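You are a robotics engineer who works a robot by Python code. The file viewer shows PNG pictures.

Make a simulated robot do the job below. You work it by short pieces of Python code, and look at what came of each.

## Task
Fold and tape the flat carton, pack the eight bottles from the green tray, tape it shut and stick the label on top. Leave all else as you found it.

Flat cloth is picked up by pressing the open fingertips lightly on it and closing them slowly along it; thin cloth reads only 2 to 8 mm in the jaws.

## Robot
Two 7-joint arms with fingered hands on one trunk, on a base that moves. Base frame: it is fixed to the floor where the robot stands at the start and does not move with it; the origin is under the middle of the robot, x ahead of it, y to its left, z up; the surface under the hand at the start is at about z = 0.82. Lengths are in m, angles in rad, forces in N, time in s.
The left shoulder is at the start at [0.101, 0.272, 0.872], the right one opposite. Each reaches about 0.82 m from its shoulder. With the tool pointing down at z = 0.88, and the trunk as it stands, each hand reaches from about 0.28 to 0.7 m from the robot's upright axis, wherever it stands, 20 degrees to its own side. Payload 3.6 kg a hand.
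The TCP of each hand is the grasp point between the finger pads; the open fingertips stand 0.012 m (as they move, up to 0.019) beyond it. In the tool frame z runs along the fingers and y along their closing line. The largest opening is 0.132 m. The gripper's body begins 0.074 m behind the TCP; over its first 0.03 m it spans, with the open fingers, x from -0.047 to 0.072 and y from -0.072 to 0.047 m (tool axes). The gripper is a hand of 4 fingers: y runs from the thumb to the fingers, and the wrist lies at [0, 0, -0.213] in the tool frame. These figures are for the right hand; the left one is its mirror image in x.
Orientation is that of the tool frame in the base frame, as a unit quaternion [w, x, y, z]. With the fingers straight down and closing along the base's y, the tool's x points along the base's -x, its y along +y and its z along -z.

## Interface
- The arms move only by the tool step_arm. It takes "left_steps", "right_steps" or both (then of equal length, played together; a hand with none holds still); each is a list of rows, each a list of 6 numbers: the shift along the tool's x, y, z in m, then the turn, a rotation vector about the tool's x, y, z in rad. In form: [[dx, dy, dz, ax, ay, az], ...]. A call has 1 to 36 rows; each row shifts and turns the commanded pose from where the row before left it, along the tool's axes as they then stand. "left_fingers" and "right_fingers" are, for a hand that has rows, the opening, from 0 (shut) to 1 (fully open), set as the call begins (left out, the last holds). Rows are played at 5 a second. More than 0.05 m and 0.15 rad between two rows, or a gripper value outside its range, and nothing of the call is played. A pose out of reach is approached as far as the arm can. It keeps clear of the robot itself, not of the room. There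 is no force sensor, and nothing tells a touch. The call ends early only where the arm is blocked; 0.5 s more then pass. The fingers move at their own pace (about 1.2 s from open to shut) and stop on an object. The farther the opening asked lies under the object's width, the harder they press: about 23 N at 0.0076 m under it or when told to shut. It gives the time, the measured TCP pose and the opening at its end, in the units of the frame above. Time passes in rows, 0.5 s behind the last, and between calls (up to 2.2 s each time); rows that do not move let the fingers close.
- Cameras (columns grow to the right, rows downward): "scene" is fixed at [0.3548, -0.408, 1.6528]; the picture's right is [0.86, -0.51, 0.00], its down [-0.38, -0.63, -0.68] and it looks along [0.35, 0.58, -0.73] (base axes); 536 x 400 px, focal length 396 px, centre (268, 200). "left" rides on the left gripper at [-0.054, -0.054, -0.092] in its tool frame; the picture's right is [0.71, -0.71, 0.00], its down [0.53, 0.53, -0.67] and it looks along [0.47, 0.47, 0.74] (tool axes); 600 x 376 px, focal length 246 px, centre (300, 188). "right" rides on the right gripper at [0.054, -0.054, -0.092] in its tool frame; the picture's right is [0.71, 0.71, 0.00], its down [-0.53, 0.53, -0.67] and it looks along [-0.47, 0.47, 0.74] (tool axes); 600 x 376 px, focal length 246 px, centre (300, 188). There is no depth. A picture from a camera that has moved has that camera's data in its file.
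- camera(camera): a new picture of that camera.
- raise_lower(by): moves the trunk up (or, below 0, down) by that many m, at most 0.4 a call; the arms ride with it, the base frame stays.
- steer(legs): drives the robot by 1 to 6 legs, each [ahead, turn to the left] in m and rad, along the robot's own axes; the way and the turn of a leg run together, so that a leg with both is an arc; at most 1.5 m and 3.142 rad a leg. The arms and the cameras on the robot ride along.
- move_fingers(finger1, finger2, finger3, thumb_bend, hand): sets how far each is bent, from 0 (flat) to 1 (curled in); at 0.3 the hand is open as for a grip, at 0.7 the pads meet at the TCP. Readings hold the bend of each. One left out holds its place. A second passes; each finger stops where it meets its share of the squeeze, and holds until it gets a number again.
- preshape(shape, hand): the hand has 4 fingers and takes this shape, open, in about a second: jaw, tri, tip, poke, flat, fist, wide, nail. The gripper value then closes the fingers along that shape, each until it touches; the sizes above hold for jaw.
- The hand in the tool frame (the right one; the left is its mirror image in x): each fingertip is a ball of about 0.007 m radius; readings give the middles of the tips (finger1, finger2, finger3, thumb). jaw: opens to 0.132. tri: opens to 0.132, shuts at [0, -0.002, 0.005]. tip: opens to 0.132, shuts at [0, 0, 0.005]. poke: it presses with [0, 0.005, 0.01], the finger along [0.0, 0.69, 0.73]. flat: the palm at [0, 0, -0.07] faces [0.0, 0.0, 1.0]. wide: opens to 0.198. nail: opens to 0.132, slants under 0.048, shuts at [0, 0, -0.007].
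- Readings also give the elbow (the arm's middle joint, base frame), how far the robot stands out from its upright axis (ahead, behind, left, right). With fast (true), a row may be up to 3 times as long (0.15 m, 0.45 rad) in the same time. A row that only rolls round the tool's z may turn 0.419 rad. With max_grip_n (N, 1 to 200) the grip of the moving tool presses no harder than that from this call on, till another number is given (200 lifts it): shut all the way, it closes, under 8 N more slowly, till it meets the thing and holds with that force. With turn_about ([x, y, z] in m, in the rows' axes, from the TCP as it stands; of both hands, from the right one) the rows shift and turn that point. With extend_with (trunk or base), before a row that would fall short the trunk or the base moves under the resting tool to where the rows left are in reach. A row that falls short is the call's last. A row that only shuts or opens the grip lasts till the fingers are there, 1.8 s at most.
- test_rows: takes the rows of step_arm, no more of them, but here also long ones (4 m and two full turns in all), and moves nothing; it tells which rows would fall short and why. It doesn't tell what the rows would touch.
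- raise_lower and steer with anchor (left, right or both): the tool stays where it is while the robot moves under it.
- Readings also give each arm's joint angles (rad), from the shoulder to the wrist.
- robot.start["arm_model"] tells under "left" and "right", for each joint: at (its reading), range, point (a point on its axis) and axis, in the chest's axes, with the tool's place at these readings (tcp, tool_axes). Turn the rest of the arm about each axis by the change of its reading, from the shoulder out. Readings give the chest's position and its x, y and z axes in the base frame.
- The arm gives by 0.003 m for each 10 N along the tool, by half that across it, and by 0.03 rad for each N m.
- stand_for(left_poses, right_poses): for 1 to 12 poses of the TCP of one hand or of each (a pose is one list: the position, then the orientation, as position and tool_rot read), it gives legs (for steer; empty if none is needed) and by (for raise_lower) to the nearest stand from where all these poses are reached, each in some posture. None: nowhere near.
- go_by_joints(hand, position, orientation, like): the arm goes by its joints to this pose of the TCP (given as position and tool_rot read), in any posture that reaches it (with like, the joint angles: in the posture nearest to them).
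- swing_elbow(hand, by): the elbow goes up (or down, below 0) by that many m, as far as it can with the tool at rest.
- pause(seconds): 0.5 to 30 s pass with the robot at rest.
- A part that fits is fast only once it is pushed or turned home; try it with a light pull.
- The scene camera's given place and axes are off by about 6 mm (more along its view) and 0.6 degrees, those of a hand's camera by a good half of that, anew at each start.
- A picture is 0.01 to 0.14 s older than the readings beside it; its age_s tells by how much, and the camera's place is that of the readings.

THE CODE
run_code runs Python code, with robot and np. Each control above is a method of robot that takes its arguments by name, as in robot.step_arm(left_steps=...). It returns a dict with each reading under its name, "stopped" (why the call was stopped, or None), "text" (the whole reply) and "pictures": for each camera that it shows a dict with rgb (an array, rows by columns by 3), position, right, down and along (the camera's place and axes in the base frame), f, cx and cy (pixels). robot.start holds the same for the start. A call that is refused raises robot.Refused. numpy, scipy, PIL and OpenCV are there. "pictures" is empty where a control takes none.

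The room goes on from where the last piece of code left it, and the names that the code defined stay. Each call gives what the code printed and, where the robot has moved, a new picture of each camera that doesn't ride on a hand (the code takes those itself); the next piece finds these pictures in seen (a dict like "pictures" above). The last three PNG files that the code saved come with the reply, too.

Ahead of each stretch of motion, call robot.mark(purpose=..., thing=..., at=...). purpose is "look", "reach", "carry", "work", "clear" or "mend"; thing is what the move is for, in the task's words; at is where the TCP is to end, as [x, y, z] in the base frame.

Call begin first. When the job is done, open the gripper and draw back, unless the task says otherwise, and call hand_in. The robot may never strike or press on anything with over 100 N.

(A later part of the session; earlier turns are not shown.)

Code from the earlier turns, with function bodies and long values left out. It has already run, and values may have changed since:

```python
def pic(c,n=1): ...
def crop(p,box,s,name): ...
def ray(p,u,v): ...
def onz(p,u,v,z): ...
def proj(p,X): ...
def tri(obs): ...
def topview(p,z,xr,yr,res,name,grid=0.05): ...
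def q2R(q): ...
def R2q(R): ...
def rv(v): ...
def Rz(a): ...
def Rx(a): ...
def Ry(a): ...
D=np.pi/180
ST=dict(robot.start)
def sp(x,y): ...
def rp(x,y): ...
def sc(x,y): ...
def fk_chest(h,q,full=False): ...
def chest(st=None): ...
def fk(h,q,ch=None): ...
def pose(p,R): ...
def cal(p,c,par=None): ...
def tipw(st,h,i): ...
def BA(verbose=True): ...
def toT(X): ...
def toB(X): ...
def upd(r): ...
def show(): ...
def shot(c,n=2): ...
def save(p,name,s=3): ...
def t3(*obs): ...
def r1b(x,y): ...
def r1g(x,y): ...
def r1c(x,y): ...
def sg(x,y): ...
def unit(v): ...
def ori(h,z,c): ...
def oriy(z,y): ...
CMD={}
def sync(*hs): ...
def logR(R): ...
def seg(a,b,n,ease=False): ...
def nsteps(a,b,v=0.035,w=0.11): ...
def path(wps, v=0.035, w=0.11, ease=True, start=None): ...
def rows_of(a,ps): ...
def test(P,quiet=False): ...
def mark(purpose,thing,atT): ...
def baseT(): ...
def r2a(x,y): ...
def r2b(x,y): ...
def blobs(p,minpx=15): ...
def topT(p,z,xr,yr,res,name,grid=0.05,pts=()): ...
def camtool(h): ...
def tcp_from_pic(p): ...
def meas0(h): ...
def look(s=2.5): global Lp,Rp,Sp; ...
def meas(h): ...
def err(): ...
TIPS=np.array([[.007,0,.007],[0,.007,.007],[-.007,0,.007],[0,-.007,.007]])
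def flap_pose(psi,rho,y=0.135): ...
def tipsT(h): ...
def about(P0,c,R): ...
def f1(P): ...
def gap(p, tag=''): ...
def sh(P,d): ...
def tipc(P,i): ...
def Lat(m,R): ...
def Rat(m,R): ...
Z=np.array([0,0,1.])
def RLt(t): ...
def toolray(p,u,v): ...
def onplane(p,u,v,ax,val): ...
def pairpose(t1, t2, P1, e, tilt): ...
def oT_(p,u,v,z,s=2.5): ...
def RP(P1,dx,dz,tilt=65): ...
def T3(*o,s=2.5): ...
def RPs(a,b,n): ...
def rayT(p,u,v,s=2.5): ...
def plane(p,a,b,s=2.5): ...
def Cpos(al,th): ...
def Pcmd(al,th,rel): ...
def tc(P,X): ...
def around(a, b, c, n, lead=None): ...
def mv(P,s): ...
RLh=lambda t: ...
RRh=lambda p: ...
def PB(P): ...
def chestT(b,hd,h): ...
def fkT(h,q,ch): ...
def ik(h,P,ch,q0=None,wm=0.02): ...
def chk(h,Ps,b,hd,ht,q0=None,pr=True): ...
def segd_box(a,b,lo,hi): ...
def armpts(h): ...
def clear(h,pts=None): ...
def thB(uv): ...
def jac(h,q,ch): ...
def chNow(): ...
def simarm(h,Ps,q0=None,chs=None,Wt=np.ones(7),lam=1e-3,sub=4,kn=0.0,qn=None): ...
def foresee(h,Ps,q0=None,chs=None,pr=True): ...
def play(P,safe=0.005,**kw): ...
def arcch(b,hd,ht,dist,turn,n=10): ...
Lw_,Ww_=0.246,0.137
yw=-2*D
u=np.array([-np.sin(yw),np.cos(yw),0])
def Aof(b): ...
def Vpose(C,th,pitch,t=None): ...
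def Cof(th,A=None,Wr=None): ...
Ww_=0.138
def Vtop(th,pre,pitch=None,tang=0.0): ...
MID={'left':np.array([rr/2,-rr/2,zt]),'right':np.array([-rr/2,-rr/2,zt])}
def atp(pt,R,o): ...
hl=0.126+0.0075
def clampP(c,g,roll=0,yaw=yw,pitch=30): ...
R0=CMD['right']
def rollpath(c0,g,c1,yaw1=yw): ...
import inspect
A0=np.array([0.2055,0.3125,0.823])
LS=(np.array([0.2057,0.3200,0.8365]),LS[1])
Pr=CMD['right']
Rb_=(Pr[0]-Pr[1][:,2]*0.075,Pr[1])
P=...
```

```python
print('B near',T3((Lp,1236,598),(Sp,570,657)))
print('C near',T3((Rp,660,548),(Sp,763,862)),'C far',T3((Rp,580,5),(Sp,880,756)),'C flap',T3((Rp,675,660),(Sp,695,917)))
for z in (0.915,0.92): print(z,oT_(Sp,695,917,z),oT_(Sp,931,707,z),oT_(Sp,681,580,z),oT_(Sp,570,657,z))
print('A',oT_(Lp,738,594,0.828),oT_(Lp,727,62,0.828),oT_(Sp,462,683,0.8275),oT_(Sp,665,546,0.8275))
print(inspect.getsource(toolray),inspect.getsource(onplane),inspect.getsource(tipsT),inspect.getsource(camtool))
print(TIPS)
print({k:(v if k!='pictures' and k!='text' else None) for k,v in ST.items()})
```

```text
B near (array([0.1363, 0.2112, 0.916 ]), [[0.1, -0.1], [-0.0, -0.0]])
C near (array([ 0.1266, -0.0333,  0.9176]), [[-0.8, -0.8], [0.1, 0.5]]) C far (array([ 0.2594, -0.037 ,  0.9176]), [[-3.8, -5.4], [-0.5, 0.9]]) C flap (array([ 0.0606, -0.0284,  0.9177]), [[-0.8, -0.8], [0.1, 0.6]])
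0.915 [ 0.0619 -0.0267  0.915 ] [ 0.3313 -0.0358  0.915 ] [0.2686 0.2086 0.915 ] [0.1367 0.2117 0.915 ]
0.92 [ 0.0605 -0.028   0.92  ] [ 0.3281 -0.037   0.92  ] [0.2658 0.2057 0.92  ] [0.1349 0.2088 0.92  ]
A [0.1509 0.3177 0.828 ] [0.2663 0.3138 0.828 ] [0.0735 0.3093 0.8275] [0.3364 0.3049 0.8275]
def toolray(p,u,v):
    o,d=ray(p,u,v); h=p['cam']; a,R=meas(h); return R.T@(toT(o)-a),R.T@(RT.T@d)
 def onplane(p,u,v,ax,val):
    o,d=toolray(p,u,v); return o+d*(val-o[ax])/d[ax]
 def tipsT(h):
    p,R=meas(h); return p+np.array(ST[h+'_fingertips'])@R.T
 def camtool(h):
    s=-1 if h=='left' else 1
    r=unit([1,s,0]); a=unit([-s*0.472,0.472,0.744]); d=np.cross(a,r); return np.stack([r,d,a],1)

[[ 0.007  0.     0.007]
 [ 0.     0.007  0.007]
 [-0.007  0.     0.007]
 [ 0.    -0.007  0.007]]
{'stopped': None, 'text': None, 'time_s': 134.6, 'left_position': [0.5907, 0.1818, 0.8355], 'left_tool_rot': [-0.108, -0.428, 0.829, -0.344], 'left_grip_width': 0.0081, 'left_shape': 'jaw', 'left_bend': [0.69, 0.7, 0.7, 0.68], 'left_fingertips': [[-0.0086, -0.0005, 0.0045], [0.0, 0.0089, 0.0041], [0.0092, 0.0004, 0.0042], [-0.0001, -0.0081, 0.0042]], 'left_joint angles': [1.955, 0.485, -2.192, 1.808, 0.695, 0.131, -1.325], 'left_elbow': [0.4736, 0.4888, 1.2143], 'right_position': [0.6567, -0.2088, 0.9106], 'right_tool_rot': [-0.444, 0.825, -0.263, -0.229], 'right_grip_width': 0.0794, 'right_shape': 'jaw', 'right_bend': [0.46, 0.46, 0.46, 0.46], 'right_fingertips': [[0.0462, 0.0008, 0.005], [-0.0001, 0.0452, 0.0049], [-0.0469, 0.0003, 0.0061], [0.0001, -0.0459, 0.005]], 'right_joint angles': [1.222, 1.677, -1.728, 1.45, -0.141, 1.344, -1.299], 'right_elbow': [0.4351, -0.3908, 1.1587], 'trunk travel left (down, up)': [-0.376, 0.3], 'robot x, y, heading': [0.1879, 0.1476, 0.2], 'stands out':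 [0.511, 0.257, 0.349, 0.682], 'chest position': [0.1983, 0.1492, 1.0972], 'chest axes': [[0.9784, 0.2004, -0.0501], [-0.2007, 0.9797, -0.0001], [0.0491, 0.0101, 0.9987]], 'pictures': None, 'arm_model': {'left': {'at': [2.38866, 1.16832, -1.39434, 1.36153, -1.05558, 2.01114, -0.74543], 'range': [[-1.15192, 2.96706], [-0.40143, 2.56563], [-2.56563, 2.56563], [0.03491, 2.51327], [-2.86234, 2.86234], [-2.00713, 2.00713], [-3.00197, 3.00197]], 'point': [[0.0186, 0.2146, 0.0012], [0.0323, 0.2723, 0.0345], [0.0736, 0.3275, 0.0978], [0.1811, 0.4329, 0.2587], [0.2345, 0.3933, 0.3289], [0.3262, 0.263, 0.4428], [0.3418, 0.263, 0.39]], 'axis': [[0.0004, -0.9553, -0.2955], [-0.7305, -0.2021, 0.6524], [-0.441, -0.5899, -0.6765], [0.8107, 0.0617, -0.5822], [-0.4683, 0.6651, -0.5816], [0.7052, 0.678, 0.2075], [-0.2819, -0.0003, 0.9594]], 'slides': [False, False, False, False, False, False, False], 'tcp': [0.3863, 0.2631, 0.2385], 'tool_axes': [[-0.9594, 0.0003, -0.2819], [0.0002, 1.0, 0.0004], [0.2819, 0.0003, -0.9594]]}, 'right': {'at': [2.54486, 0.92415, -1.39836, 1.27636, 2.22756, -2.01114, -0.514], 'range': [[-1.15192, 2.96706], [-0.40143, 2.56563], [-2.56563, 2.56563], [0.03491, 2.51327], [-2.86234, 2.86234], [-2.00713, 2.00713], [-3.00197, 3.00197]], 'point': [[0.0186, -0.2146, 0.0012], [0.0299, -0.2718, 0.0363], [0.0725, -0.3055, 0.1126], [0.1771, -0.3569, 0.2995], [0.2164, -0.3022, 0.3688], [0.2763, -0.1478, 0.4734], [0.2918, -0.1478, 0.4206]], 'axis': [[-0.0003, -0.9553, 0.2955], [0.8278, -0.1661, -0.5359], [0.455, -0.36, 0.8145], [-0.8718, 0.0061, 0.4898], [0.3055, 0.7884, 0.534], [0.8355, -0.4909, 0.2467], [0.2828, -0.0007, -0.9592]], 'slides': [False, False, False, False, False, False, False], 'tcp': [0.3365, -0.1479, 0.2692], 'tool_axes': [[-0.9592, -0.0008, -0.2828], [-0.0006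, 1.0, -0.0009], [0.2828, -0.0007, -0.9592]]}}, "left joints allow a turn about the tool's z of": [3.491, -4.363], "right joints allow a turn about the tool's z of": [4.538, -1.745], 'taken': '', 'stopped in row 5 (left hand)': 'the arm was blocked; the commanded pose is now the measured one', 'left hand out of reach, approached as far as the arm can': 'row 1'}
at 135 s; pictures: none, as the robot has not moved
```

```python
def pix_tool(h,u_,v_,s=2.5):
    Ct=camtool(h); o=np.array([0.054*(1 if h=='right' else -1),-0.054,-0.092])
    return o,Ct@np.array([(u_/s-300)/246,(v_/s-188)/246,1])
def onp(h,u_,v_,ax,val):
    o,d=pix_tool(h,u_,v_); return np.round(o+d*(val-o[ax])/d[ax],4)
for w in (0.009,0.011):
    print(w,'0.46 f1 mid',onp('right',1092,333,1,-w-0.001),'dist',onp('right',990,242,1,-w+0.001),'thumb mid',onp('right',368,327,0,w+0.001),'dist',onp('right',518,278,0,w-0.001))
    print('   far f2 dist',onp('right',948,598,0,w-0.001),'f3',onp('right',548,594,1,-w+0.001))
    print('   0.7 L f1 mid',onp('left',570,430,1,-w-0.001),'dist',onp('left',673,381,1,-w+0.001),'thumb',onp('left',930,425,0,-w-0.001),onp('left',806,408,0,-w+0.001))
    print('   far',onp('left',572,660,0,-w-0.001),onp('left',640,522,0,-w+0.001),onp('left',917,660,1,-w-0.001),onp('left',857,522,1,-w+0.001))
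save(R0,'a.png',2.5); 
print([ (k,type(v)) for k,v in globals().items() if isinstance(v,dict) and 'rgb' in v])
```

```text
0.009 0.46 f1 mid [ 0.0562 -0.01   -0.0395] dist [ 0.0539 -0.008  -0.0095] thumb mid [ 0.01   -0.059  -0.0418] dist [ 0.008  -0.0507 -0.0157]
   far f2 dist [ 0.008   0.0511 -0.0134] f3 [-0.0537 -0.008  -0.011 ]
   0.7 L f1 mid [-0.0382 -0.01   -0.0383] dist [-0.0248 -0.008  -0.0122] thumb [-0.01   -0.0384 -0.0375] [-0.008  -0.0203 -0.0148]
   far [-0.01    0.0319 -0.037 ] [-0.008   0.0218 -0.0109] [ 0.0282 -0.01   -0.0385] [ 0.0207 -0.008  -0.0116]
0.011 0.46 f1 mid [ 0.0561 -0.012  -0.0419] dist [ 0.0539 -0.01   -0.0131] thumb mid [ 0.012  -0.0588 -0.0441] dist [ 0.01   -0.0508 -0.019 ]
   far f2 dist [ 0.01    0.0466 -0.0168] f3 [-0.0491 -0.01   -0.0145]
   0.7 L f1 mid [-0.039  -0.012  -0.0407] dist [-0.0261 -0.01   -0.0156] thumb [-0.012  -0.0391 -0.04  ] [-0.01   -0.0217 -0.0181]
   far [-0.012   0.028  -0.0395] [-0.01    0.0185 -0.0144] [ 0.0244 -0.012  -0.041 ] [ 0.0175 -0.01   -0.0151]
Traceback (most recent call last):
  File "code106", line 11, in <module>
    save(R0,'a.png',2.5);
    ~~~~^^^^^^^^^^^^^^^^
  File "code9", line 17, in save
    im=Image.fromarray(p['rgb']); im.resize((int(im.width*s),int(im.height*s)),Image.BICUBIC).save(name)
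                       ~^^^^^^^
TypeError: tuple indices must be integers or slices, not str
at 135 s; pictures: none, as the robot has not moved
```

```python
FB=np.array([0.13,0.3,0.46,0.7])
FJ=np.array([[(0.034,-0.087),(0.078,-0.063),(0.096,-0.038),(0.105,-0.019)],
             [(0.034,-0.087),(0.068,-0.049),(0.071,-0.017),(0.073,0.005)],
             [(0.034,-0.087),(0.057,-0.041),(0.052,-0.012),(0.046,0.005)],
             [(0.034,-0.087),(0.036,-0.038),(0.022,-0.012),(0.008,0.0045)]])
def fj(b): return np.array([[np.interp(b,FB,FJ[:,j,k]) for k in (0,1)] for j in range(4)])
def g2b(g): return 0.7-0.4*g
def handpts(h,P,b):
    s=1 if h=='right' else -1; b=[b]*4 if np.isscalar(b) else b
    dirs=[np.array([s,0,0.]),np.array([0,1.,0]),np.array([-s,0,0.]),np.array([0,-1.,0])]; X=[];Rr=[];N=[]
    for i,(d,bb) in enumerate(zip(dirs,b)):
        J=fj(bb); J3=[d*r+Z*z for r,z in J]
        for k,(r0,r1) in enumerate([(0.011,0.0105),(0.0095,0.009),(0.008,0.0078)]):
            for t in np.linspace(0,1,5 if k==0 else 4):
                X.append(J3[k]*(1-t)+J3[k+1]*t); Rr.append(r0*(1-t)+r1*t); N.append('%s.%s'%(['f1','f2','f3','th'][i],'tip' if (k==2 and t==1) else 'pmd'[k]))
    for a in np.arange(0,360,30)*D:
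        for z,r in ((-0.086,0.030),(-0.104,0.032)): X.append([r*np.cos(a),r*np.sin(a),z]); Rr.append(0.012); N.append('palm')
    X.append([0,0,-0.094]);Rr.append(0.02);N.append('palm')
    for z,r in ((-0.13,0.036),(-0.16,0.04),(-0.19,0.042),(-0.213,0.048)): X.append([0,0,z]);Rr.append(r);N.append('wrist')
    for t in (0,0.5,1): X.append(np.array([0.054*s,-0.054,-0.094])*(1-t)+np.array([0.03*s,-0.03,-0.135])*t);Rr.append(0.017 if t==0 else 0.01);N.append('cam')
    return P[0]+np.array(X)@P[1].T,np.array(Rr),N
CL,CW,CH,FL=0.246,0.138,0.133,0.067
def boards(c,R,fa={}):
    X,Y,Zc=R.T; B={}
    for s,nm in ((1,'+'),(-1,'-')):
        B['wX'+nm]=(c+s*X*CL/2-Y*CW/2-Zc*CH/2,Y,Zc,CW,CH); B['wY'+nm]=(c+s*Y*CW/2-X*CL/2-Zc*CH/2,X,Zc,CL,CH)
        for e,en in ((1,'b'),(-1,'t')):
            a=fa.get(en+'X'+nm,0)*D; B[en+'X'+nm]=(c+s*X*CL/2-Y*(CW/2-0.004)+e*Zc*(CH/2-0.0035),Y,e*Zc*np.cos(a)-s*X*np.sin(a),CW-0.008,FL)
            a=fa.get(en+'Y'+nm,0)*D; B[en+'Y'+nm]=(c+s*Y*CW/2-X*(CL/2-0.003)+e*Zc*CH/2,X,e*Zc*np.cos(a)-s*Y*np.sin(a),CL-0.006,FL)
    return B
def gaps(h,P,b,B,lim=0.012,table=True):
    X,Rr,N=handpts(h,P,b); o={}
    for k,(p,e1,e2,l1,l2) in B.items():
        d=X-p; q=np.outer(np.clip(d@e1,0,l1),e1)+np.outer(np.clip(d@e2,0,l2),e2); g=np.linalg.norm(d-q,axis=1)-Rr-0.0015; i=g.argmin()
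        if g[i]<lim: o[k]=(round(float(g[i])*1000),N[i])
    if table:
        g=np.where(X[:,0]>-Rr,X[:,2]-0.82-Rr,1); i=g.argmin()
        if g[i]<lim: o['table']=(round(float(g[i])*1000),N[i])
    return o
Rly=Rz(yw)@np.stack([[0,1.,0],[0,0,-1.],[-1.,0,0]],1)
A90=Aof(90); cly=A90-u*CL/2+Z*(CW/2-0.0015); cly[0]=0.2
def RLdir(psi,pitch):
    z=np.array([np.cos(psi*D)*np.cos(pitch*D),np.sin(psi*D)*np.cos(pitch*D),-np.sin(pitch*D)]); return ori('left',z,[-np.sin(psi*D),np.cos(psi*D),0])
def foldL(c,be,psi,s=0.046,pitch=10,b=0.5,zc=0.883,off=0):
    X,Y,Zc=Rly.T; Hh=c+X*CL/2+Zc*(CH/2-0.0035); d=Zc*np.cos(be*D)-X*np.sin(be*D); n=Zc*np.sin(be*D)+X*np.cos(be*D)
    R=RLdir(psi,pitch); r_=fj(b)[3]; tipo=np.array([r_[0],0,r_[1]])   # inner upper tip
    c4=[np.array([r_[0]*a,r_[0]*bb,r_[1]]) for a,bb in ((1,0),(0,1),(-1,0),(0,-1))]; tipo=min(c4,key=lambda t:(R@t)@np.array([-np.sin(psi*D),np.cos(psi*D),-0.5]))
    p=Hh+d*s+n*(0.0093+off)-R@tipo; p[2]=zc; return (p,R)
for be,psi in [(0,-55),(20,-50),(45,-42),(70,-32),(90,-22),(110,-14),(130,-8),(150,-5)]:
    P_=foldL(cly,be,psi); print(be,np.round(P_[0],3),gaps('left',P_,0.5,boards(cly,Rly,{'bX+':be})))
for bx in (-0.30,-0.33):
    print(bx); chk('right',[Vpose(Cof(42.6),42.6,25),Vpose(Cof(90),90,45)],(bx,0.366),0,0.25)
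    chk('left',[LS]+[foldL(cly,be,psi) for be,psi in [(0,-55),(70,-32),(150,-5)]],(bx,0.366),0,0.25)
```

```text
0 [0.113 0.337 0.883] {'bX+': (0, 'f3.tip')}
20 [0.11  0.322 0.883] {'bX+': (0, 'f3.tip')}
45 [0.113 0.304 0.883] {'wX+': (8, 'th.tip'), 'bX+': (0, 'f3.tip')}
70 [0.122 0.291 0.883] {'wX+': (-1, 'th.tip'), 'bX+': (0, 'th.tip')}
90 [0.132 0.286 0.883] {'wX+': (-3, 'th.tip'), 'bX+': (0, 'f3.tip')}
110 [0.144 0.285 0.883] {'wX+': (-1, 'th.tip'), 'bX+': (0, 'f3.tip')}
130 [0.157 0.289 0.883] {'wX+': (5, 'th.tip'), 'bX+': (0, 'f3.tip')}
150 [0.168 0.298 0.883] {'bX+': (0, 'f3.tip')}
-0.3
   r [ 0.193 -0.046  0.92 ] q [ 1.13  1.32 -1.43  1.   -0.19  1.51 -1.14] err 0.000 marg 0.50 elbow [-0.08 -0.18  1.1 ]
   r [0.196 0.046 0.969] q [ 1.35  1.41 -1.35  1.48 -0.63  1.2  -0.61] err 0.000 marg 0.81 elbow [-0.09 -0.18  1.15]
   l [0.206 0.32  0.836] q [ 1.58  0.52 -1.72  1.32 -0.77  0.58 -0.2 ] err 0.000 marg 0.85 elbow [0.06 0.68 1.11]
   l [0.113 0.337 0.883] q [ 0.98  0.73 -1.44  2.15 -0.46 -0.67 -0.8 ] err 0.000 marg 0.37 elbow [-0.01  0.79  0.97]
   l [0.122 0.291 0.883] q [ 0.7   0.29 -1.23  2.03 -0.5  -1.15 -1.18] err 0.000 marg 0.48 elbow [-0.06  0.69  0.86]
   l [0.168 0.298 0.883] q [ 0.66 -0.03 -1.12  1.72 -0.78 -1.45 -1.16] err 0.000 marg 0.38 elbow [-0.09  0.59  0.85]
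-0.33
   r [ 0.193 -0.046  0.92 ] q [ 1.18  1.18 -1.46  0.76 -0.18  1.61 -1.14] err 0.000 marg 0.40 elbow [-0.08 -0.15  1.09]
   r [0.196 0.046 0.969] q [ 1.4   1.31 -1.39  1.32 -0.61  1.25 -0.65] err 0.000 marg 0.76 elbow [-0.09 -0.16  1.15]
   l [0.206 0.32  0.836] q [ 1.59  0.45 -1.76  1.14 -0.6   0.66 -0.36] err 0.000 marg 0.81 elbow [0.03 0.66 1.11]
   l [0.113 0.337 0.883] q [ 1.01  0.73 -1.41  2.05 -0.44 -0.58 -0.78] err 0.000 marg 0.46 elbow [-0.04  0.79  0.98]
   l [0.122 0.291 0.883] q [ 0.8   0.32 -1.23  1.96 -0.45 -1.1  -1.1 ] err 0.000 marg 0.55 elbow [-0.07  0.69  0.88]
   l [0.168 0.298 0.883] q [ 0.76  0.01 -1.11  1.65 -0.69 -1.43 -1.09] err 0.000 marg 0.41 elbow [-0.09  0.6   0.87]
at 135 s; pictures: none, as the robot has not moved
```

```python
V0=Vpose(np.array([0.1935,-0.0355,0.9172]),42.6,24); Vp=(V0[0]-V0[1][:,2]*0.009,V0[1])
mark('reach','flat carton',Vp[0])
P={'right':seg(CMD['right'],Vp,5,True)}
play(P,right_fingers=0.09)
chs=arcch((-0.1955,0.366),0,0.25,-0.13,0)
foresee('left',[CMD['left']]*10,None,chs); foresee('right',[CMD['right']]*10,None,chs)
upd(robot.steer(legs=[[-0.13,0]],anchor='both')); show(); err(); look()
```

```text
right elbow z 1.147..1.158 end [-0.07 -0.21  1.15] q [ 1.03  1.67 -1.48  1.48 -0.1   1.36 -1.26] min|q6| 1.35 margin 0.65 (j6) err 0.000 {}
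  left elbow z 1.161..1.215 end [0.03 0.62 1.16] q [ 1.81  0.36 -2.18  1.16  0.14  0.58 -0.8 ] min|q6| 0.19 margin 0.32 (j3) err 0.000 {'bottles': 0.053}
  right elbow z 1.077..1.151 end [-0.08 -0.15  1.08] q [ 1.1   1.18 -1.27  0.74 -0.29  1.65 -1.09] min|q6| 1.37 margin 0.36 (j6) err 0.000 {}
left T [0.2077 0.3201 0.8368] z [-0.0219 -0.6719 -0.7403] x [-0.7233 -0.5005  0.4757] q [ 1.93  0.26 -2.44  1.17  0.63  0.64 -1.09] w 0.0087 elbow [0.0287 0.5824 1.1849]
right T [ 0.1953 -0.0506  0.9245] z [ 0.0316  0.9104 -0.4126] x [ 0.6981 -0.3155 -0.6427] q [ 1.26  1.22 -1.66  0.79 -0.04  1.6  -1.2 ] w 0.0119 elbow [-0.0696 -0.1528  1.1032]
stopped None t 139.7 base [-0.3244  0.3671  0.    ] 0.31752213872112217 chest [-0.3136  0.3648  1.0971] [ 0.978  0.202 -0.05 ] [0.641, 0.254, 0.348, 0.664] [-0.375, 0.301]
left pos [0.2077 0.3201 0.8368] err mm [2.  0.1 0.3] rot err [-0.004  0.001  0.003] w 0.0087 bend [0.68, 0.68, 0.68, 0.68] q [ 1.93  0.26 -2.44  1.17  0.63  0.64 -1.09] elb z 1.1849
right pos [ 0.1953 -0.0506  0.9245] err mm [ 2.5  2.5 -0.3] rot err [-0.006 -0.002  0.001] w 0.0119 bend [0.67, 0.66, 0.67, 0.66] q [ 1.26  1.22 -1.66  0.79 -0.04  1.6  -1.2 ] elb z 1.1032
at 140 s; pictures: scene, a.png, b.png, c.png
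```

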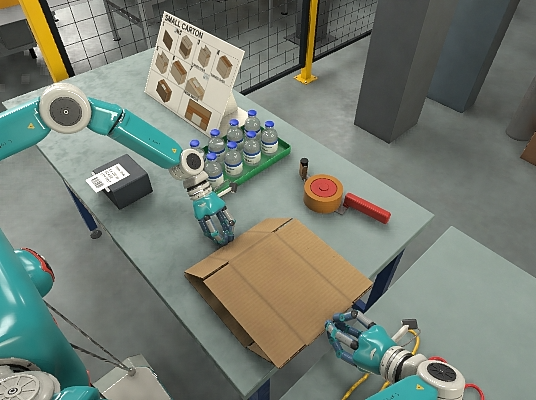

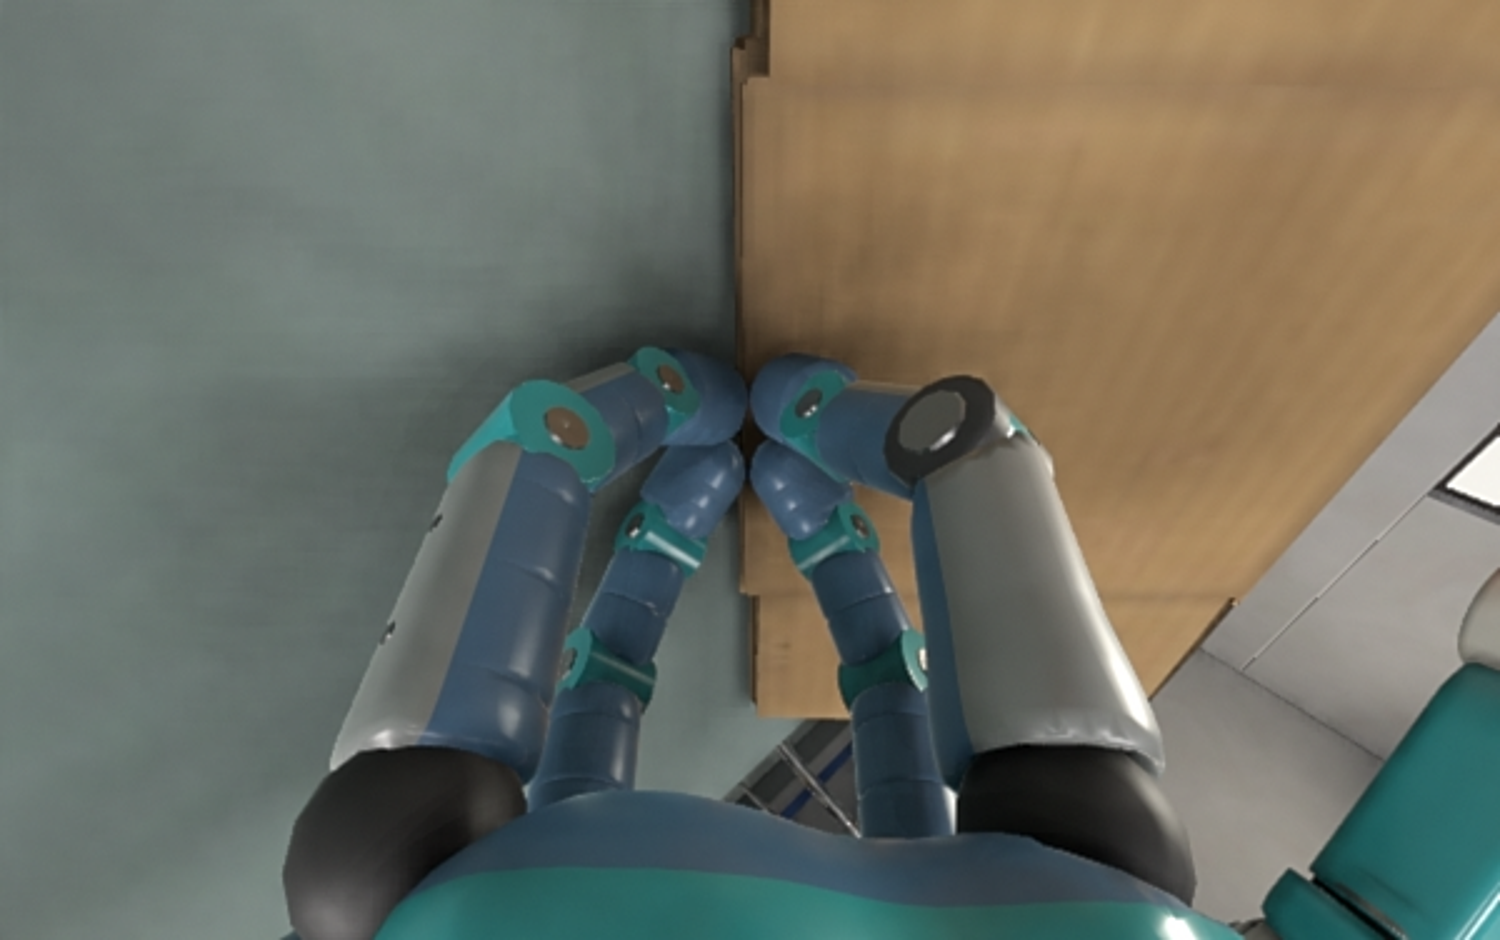

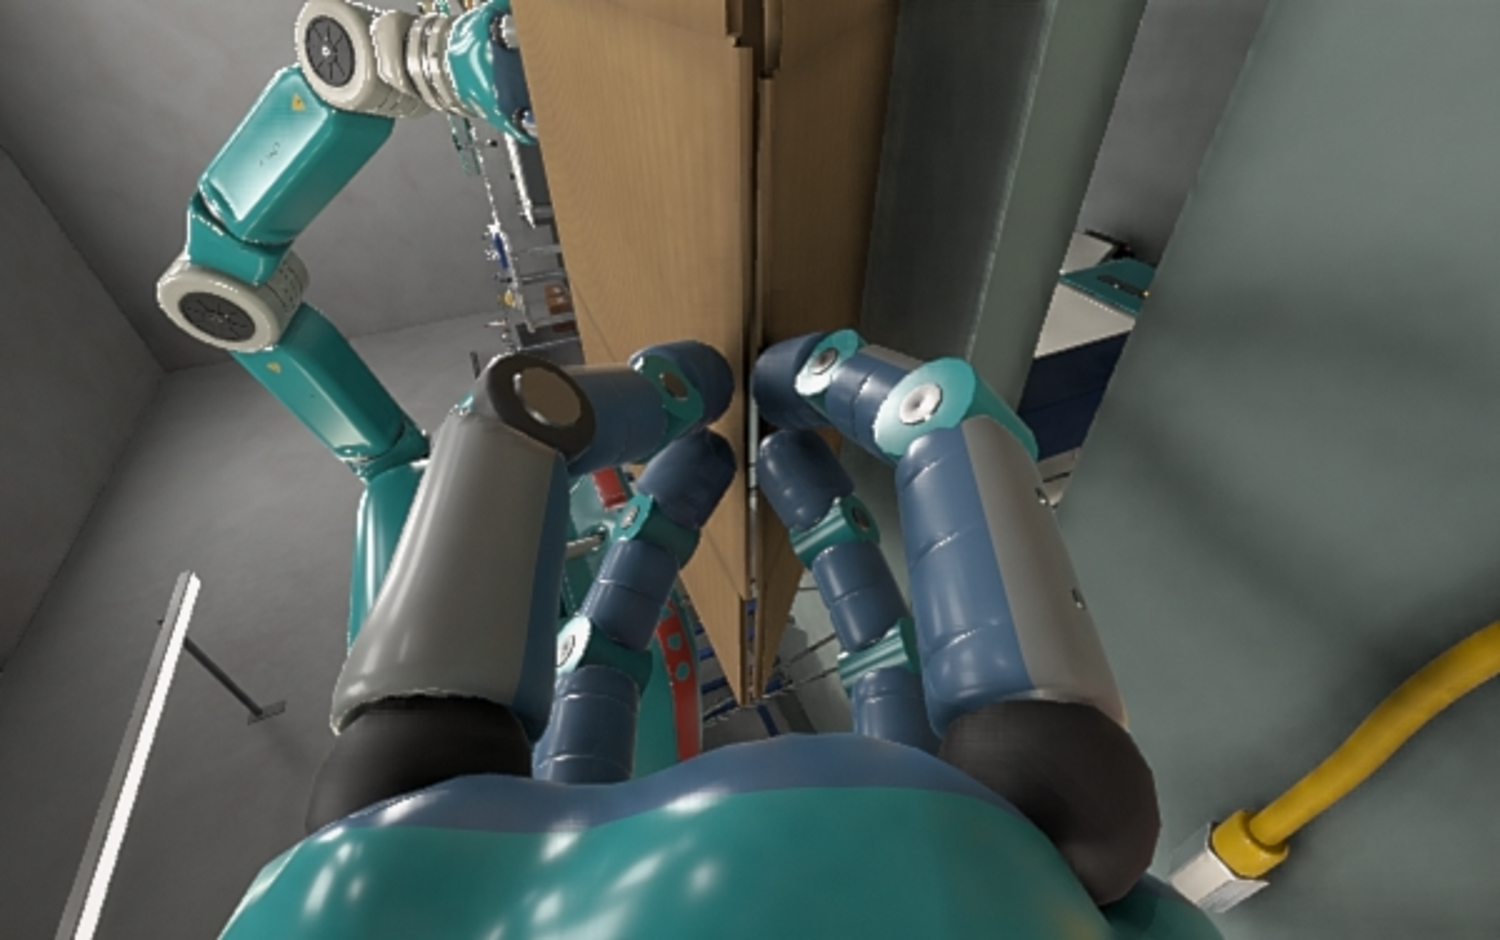

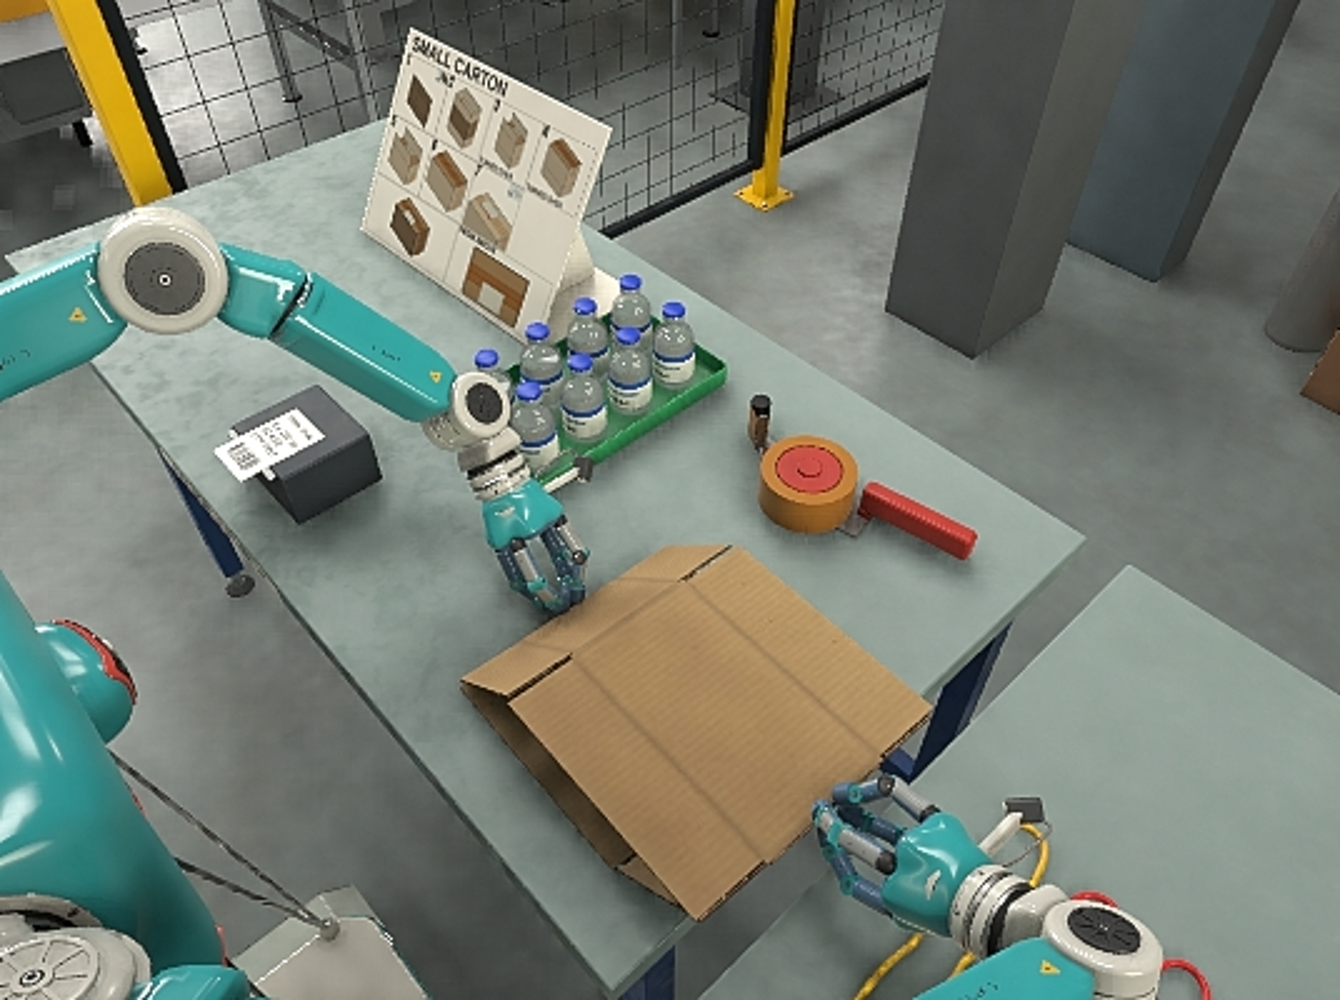

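```python
sync('left','right')
arc=[Vpose(Cof(th),th,24+(th-42.6)/(90-42.6)*21) for th in (42.6,46,52,59,66,73,80,86,90,90)]
mark('work','flat carton',arc[-1][0])
play({'right':arc}); show(); err(); look()
```

```text
right elbow z 1.099..1.154 end [-0.09 -0.16  1.15] q [ 1.39  1.34 -1.38  1.36 -0.62  1.24 -0.63] min|q6| 1.23 margin 0.43 (j6) err 0.000 {}
left T [0.2086 0.3203 0.8363] z [-0.0219 -0.6718 -0.7404] x [-0.7231 -0.5008  0.4758] q [ 1.93  0.26 -2.44  1.17  0.63  0.64 -1.09] w 0.0075 elbow [0.0287 0.5856 1.1856]
right T [0.1965 0.0452 0.9698] z [ 0.0245  0.7093 -0.7045] x [ 0.6888 -0.5228 -0.5023] q [ 1.62  1.35 -1.74  1.37 -0.42  1.17 -0.76] w 0.0126 elbow [-0.0887 -0.1543  1.1856]
stopped None t 141.9 base [-0.3243  0.3671  0.    ] 0.31752213872112217 chest [-0.3136  0.3649  1.097 ] [ 0.978  0.203 -0.05 ] [0.641, 0.25, 0.348, 0.593] [-0.375, 0.301]
left pos [0.2086 0.3203 0.8363] err mm [ 0.9  0.2 -0.4] rot err [0. 0. 0.] w 0.0075 bend [0.68, 0.68, 0.68, 0.68] q [ 1.93  0.26 -2.44  1.17  0.63  0.64 -1.09] elb z 1.1856
right pos [0.1965 0.0452 0.9698] err mm [ 0.3 -0.8  1.1] rot err [ 0.004  0.    -0.   ] w 0.0126 bend [0.67, 0.66, 0.66, 0.66] q [ 1.62  1.35 -1.74  1.37 -0.42  1.17 -0.76] elb z 1.1856
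at 142 s; pictures: scene, a.png, b.png, c.png
```

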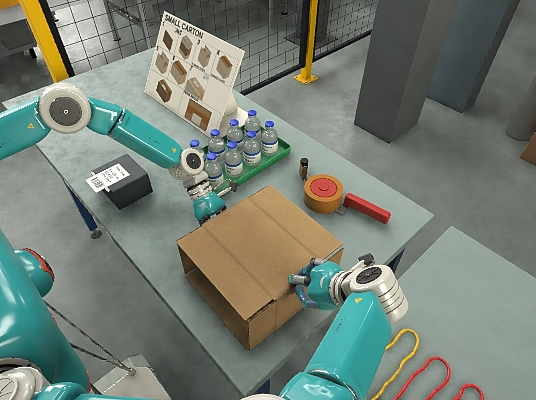

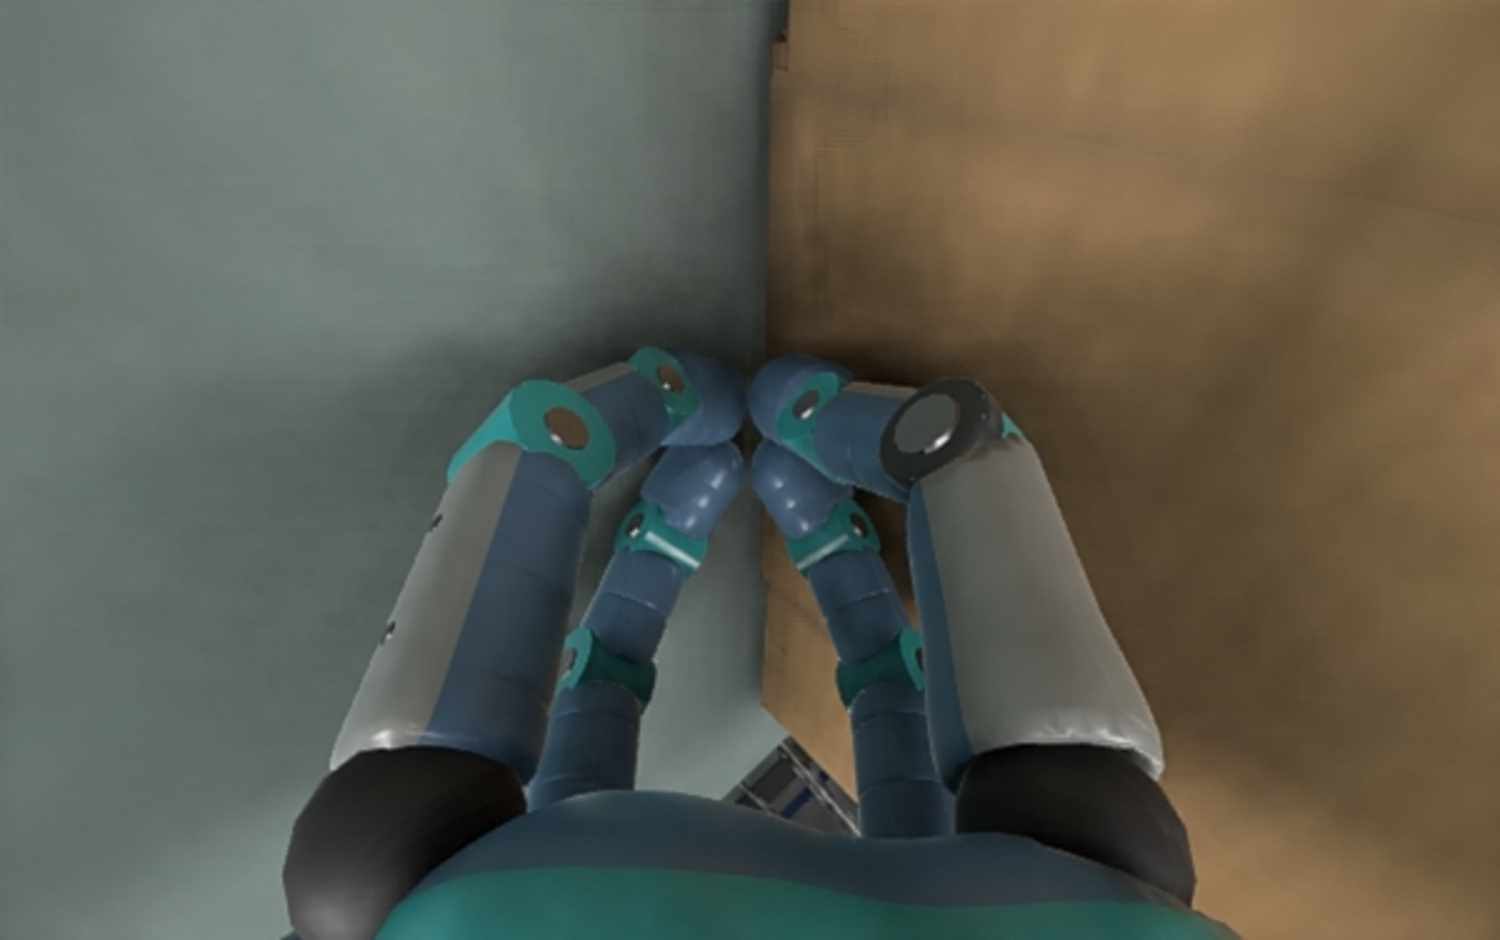

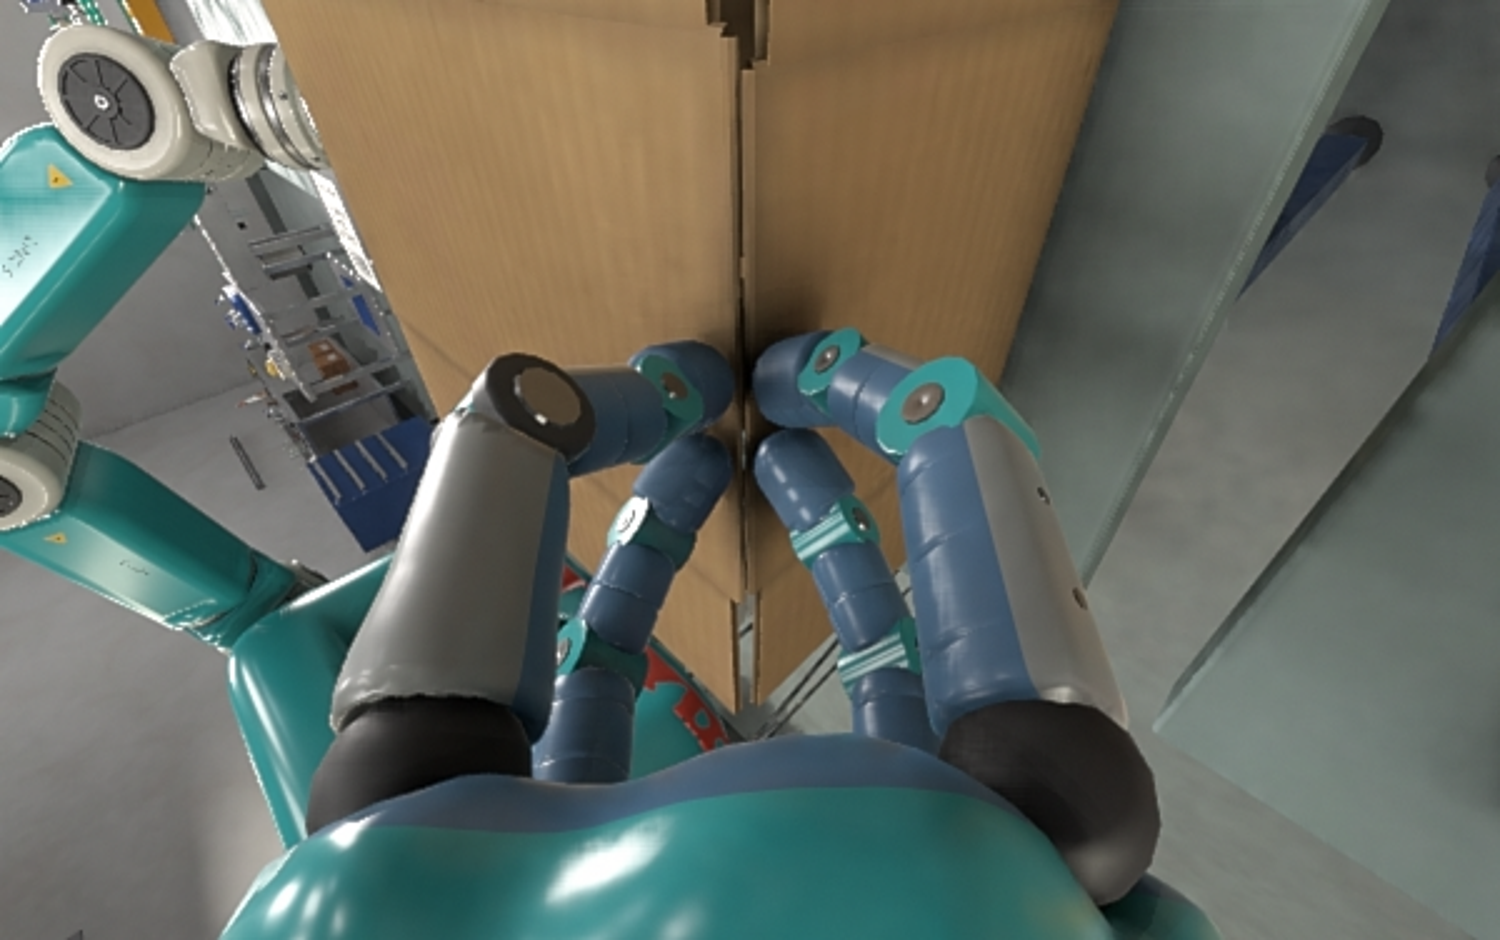

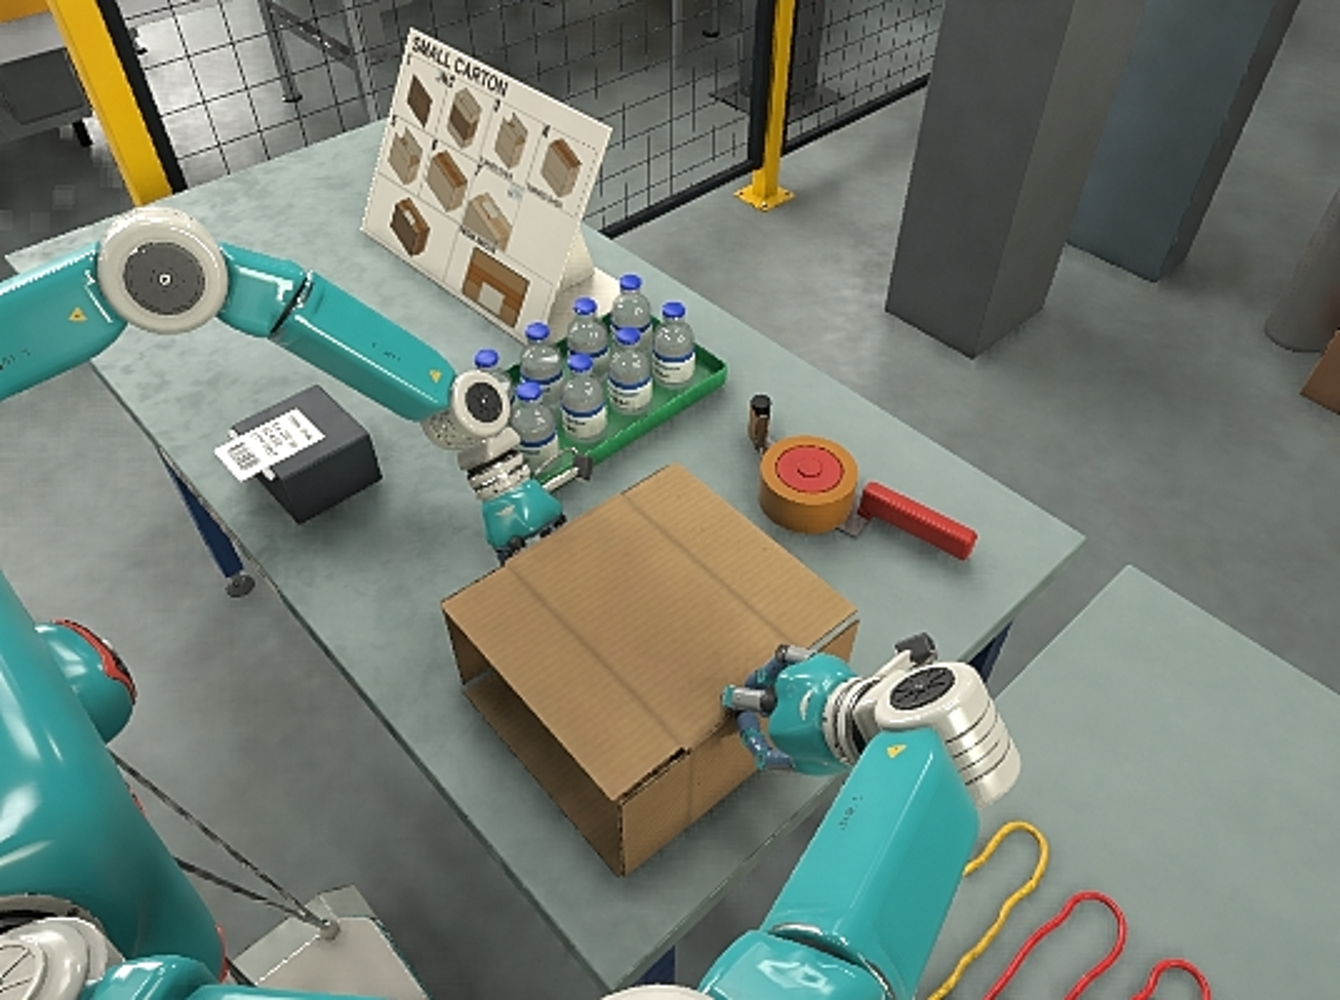

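```python
print('top',[np.round(oT_(Sp,*p_,0.9625),4) for p_ in [(443,603),(620,797),(673,463),(857,611),(505,567),(686,748)]])
print('bot',[np.round(oT_(Sp,*p_,0.8215),4) for p_ in [(464,693),(622,876),(686,826)]])
print('D line by right cam',[np.round(oT_(Rp,*p_,0.8215),4) for p_ in [(1118,0),(1005,375),(905,570)]])
print('C',T3((Rp,736,600),(Sp,686,748)),T3((Rp,736,712),(Sp,620,797)))
print('A by left cam',[np.round(oT_(Lp,*p_,0.8215),4) for p_ in [(771,45),(762,578),(762,705)]])
print(tipsT('right'),tipsT('left'))
crop(Sp,(160,170,360,365),6,'a.png')
```

```text
top [array([0.073 , 0.3022, 0.9625]), array([0.0685, 0.0624, 0.9625]), array([0.337 , 0.294 , 0.9625]), array([0.3308, 0.0541, 0.9625]), array([0.1364, 0.2986, 0.9625]), array([0.1323, 0.0585, 0.9625])]
bot [array([0.07  , 0.3024, 0.8215]), array([0.0655, 0.0632, 0.8215]), array([0.1357, 0.0587, 0.8215])]
D line by right cam [array([0.2562, 0.053 , 0.8215]), array([0.1404, 0.0551, 0.8215]), array([0.0051, 0.0795, 0.8215])]
C (array([0.1316, 0.0578, 0.9642]), [[-0.1, -0.0], [0.0, 0.0]]) (array([0.0675, 0.0609, 0.9653]), [[-0.3, -0.1], [0.1, 0.1]])
A by left cam [array([0.2692, 0.3025, 0.8215]), array([0.1412, 0.3058, 0.8215]), array([0.064 , 0.3066, 0.8215])]
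[[0.2054 0.0423 0.9602]
 [0.1877 0.0422 0.9599]
 [0.187  0.056  0.9736]
 [0.2063 0.0547 0.9729]] [[0.2152 0.3212 0.8284]
 [0.2006 0.3233 0.8268]
 [0.2    0.312  0.8372]
 [0.2149 0.3114 0.837 ]]
at 142 s; pictures: a.png
```

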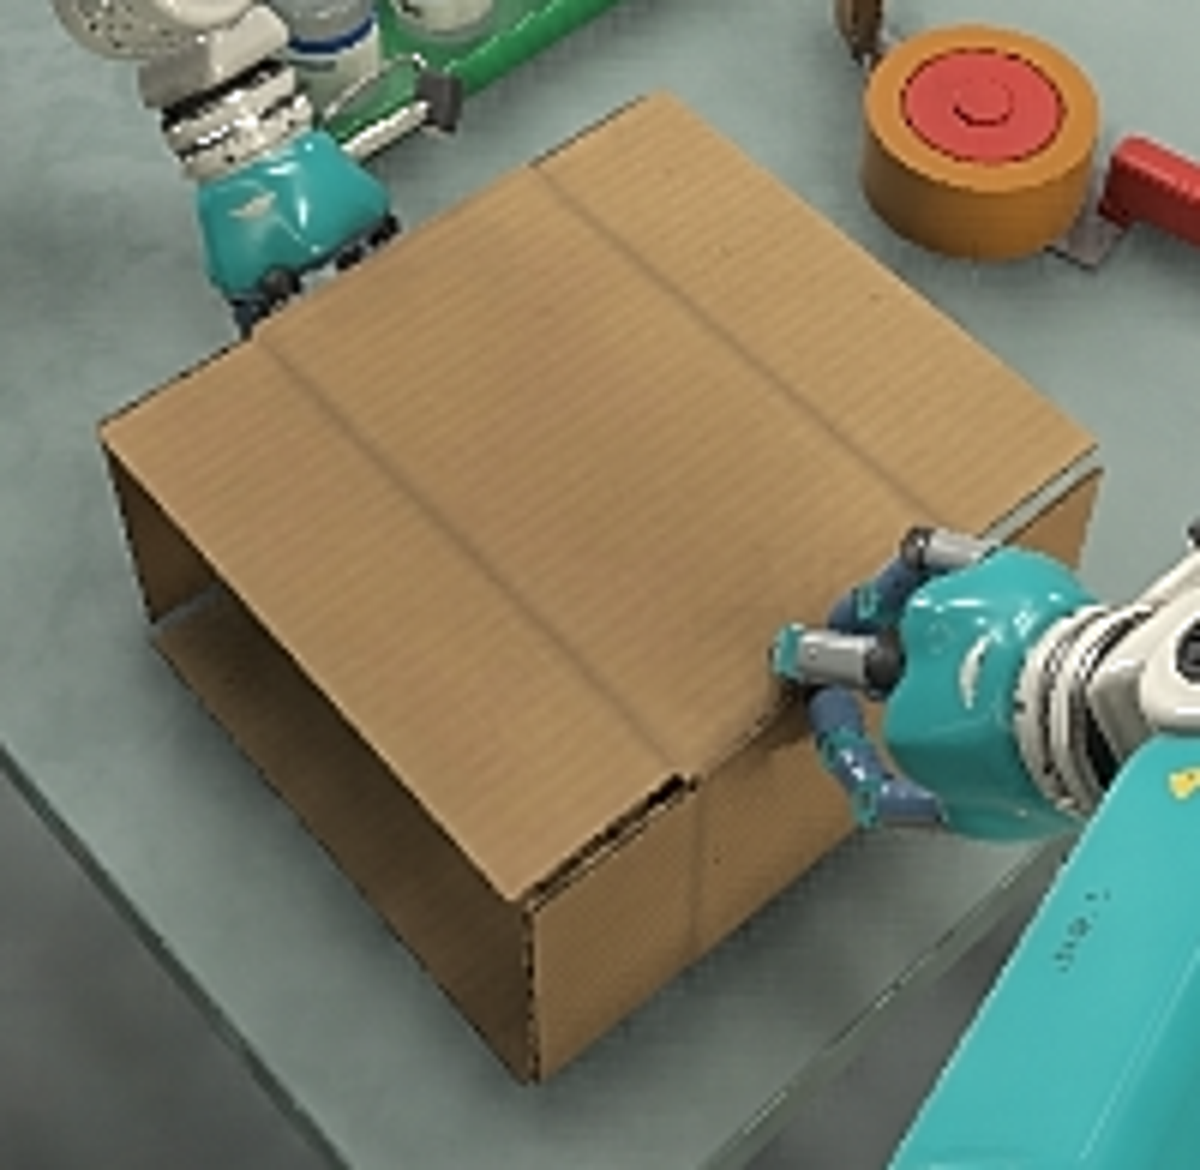

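```python
cly=np.array([0.2005,0.179,0.893])
Rp0=CMD['right']; Rp1=sh(Rp0,[0,0.0015,-0.0055])
Lb=(LS[0]+np.array([-0.015,0.038,0.04]),Rz(8*D)@Rz(yw)@RLh(52))
mark('work','flat carton',Rp1[0])
play({'right':seg(Rp0,Rp1,2,True)+[Rp1]*3,'left':[CMD['left']]*2+seg(CMD['left'],Lb,3,False)}); err(); look()
print('top',[np.round(oT_(Sp,*p_,0.9625),4) for p_ in [(443,603),(620,797)]])
```

```text
right elbow z 1.165..1.180 end [-0.09 -0.16  1.16] q [ 1.48  1.34 -1.55  1.37 -0.53  1.19 -0.69] min|q6| 1.17 margin 0.82 (j6) err 0.000 {}
  left elbow z 1.177..1.188 end [0.03 0.7  1.19] q [ 1.82  0.64 -2.11  1.52  0.39  0.37 -1.07] min|q6| 0.37 margin 0.16 (j3) err 0.000 {'bottles': 0.051}
left pos [0.1921 0.3575 0.8762] err mm [ 1.4 -0.5 -0.3] rot err [ 0.    -0.002  0.   ] w 0.0083 bend [0.68, 0.68, 0.67, 0.67] q [ 1.87  0.59 -2.21  1.51  0.63  0.41 -1.24] elb z 1.1996
right pos [0.1975 0.0481 0.9695] err mm [1.3 0.6 6.3] rot err [ 0.014 -0.004  0.002] w 0.0123 bend [0.67, 0.66, 0.65, 0.66] q [ 1.63  1.34 -1.79  1.37 -0.38  1.15 -0.79] elb z 1.195
top [array([0.073 , 0.3022, 0.9625]), array([0.0685, 0.0624, 0.9625])]
at 144 s; pictures: scene, a.png, b.png, c.png
```

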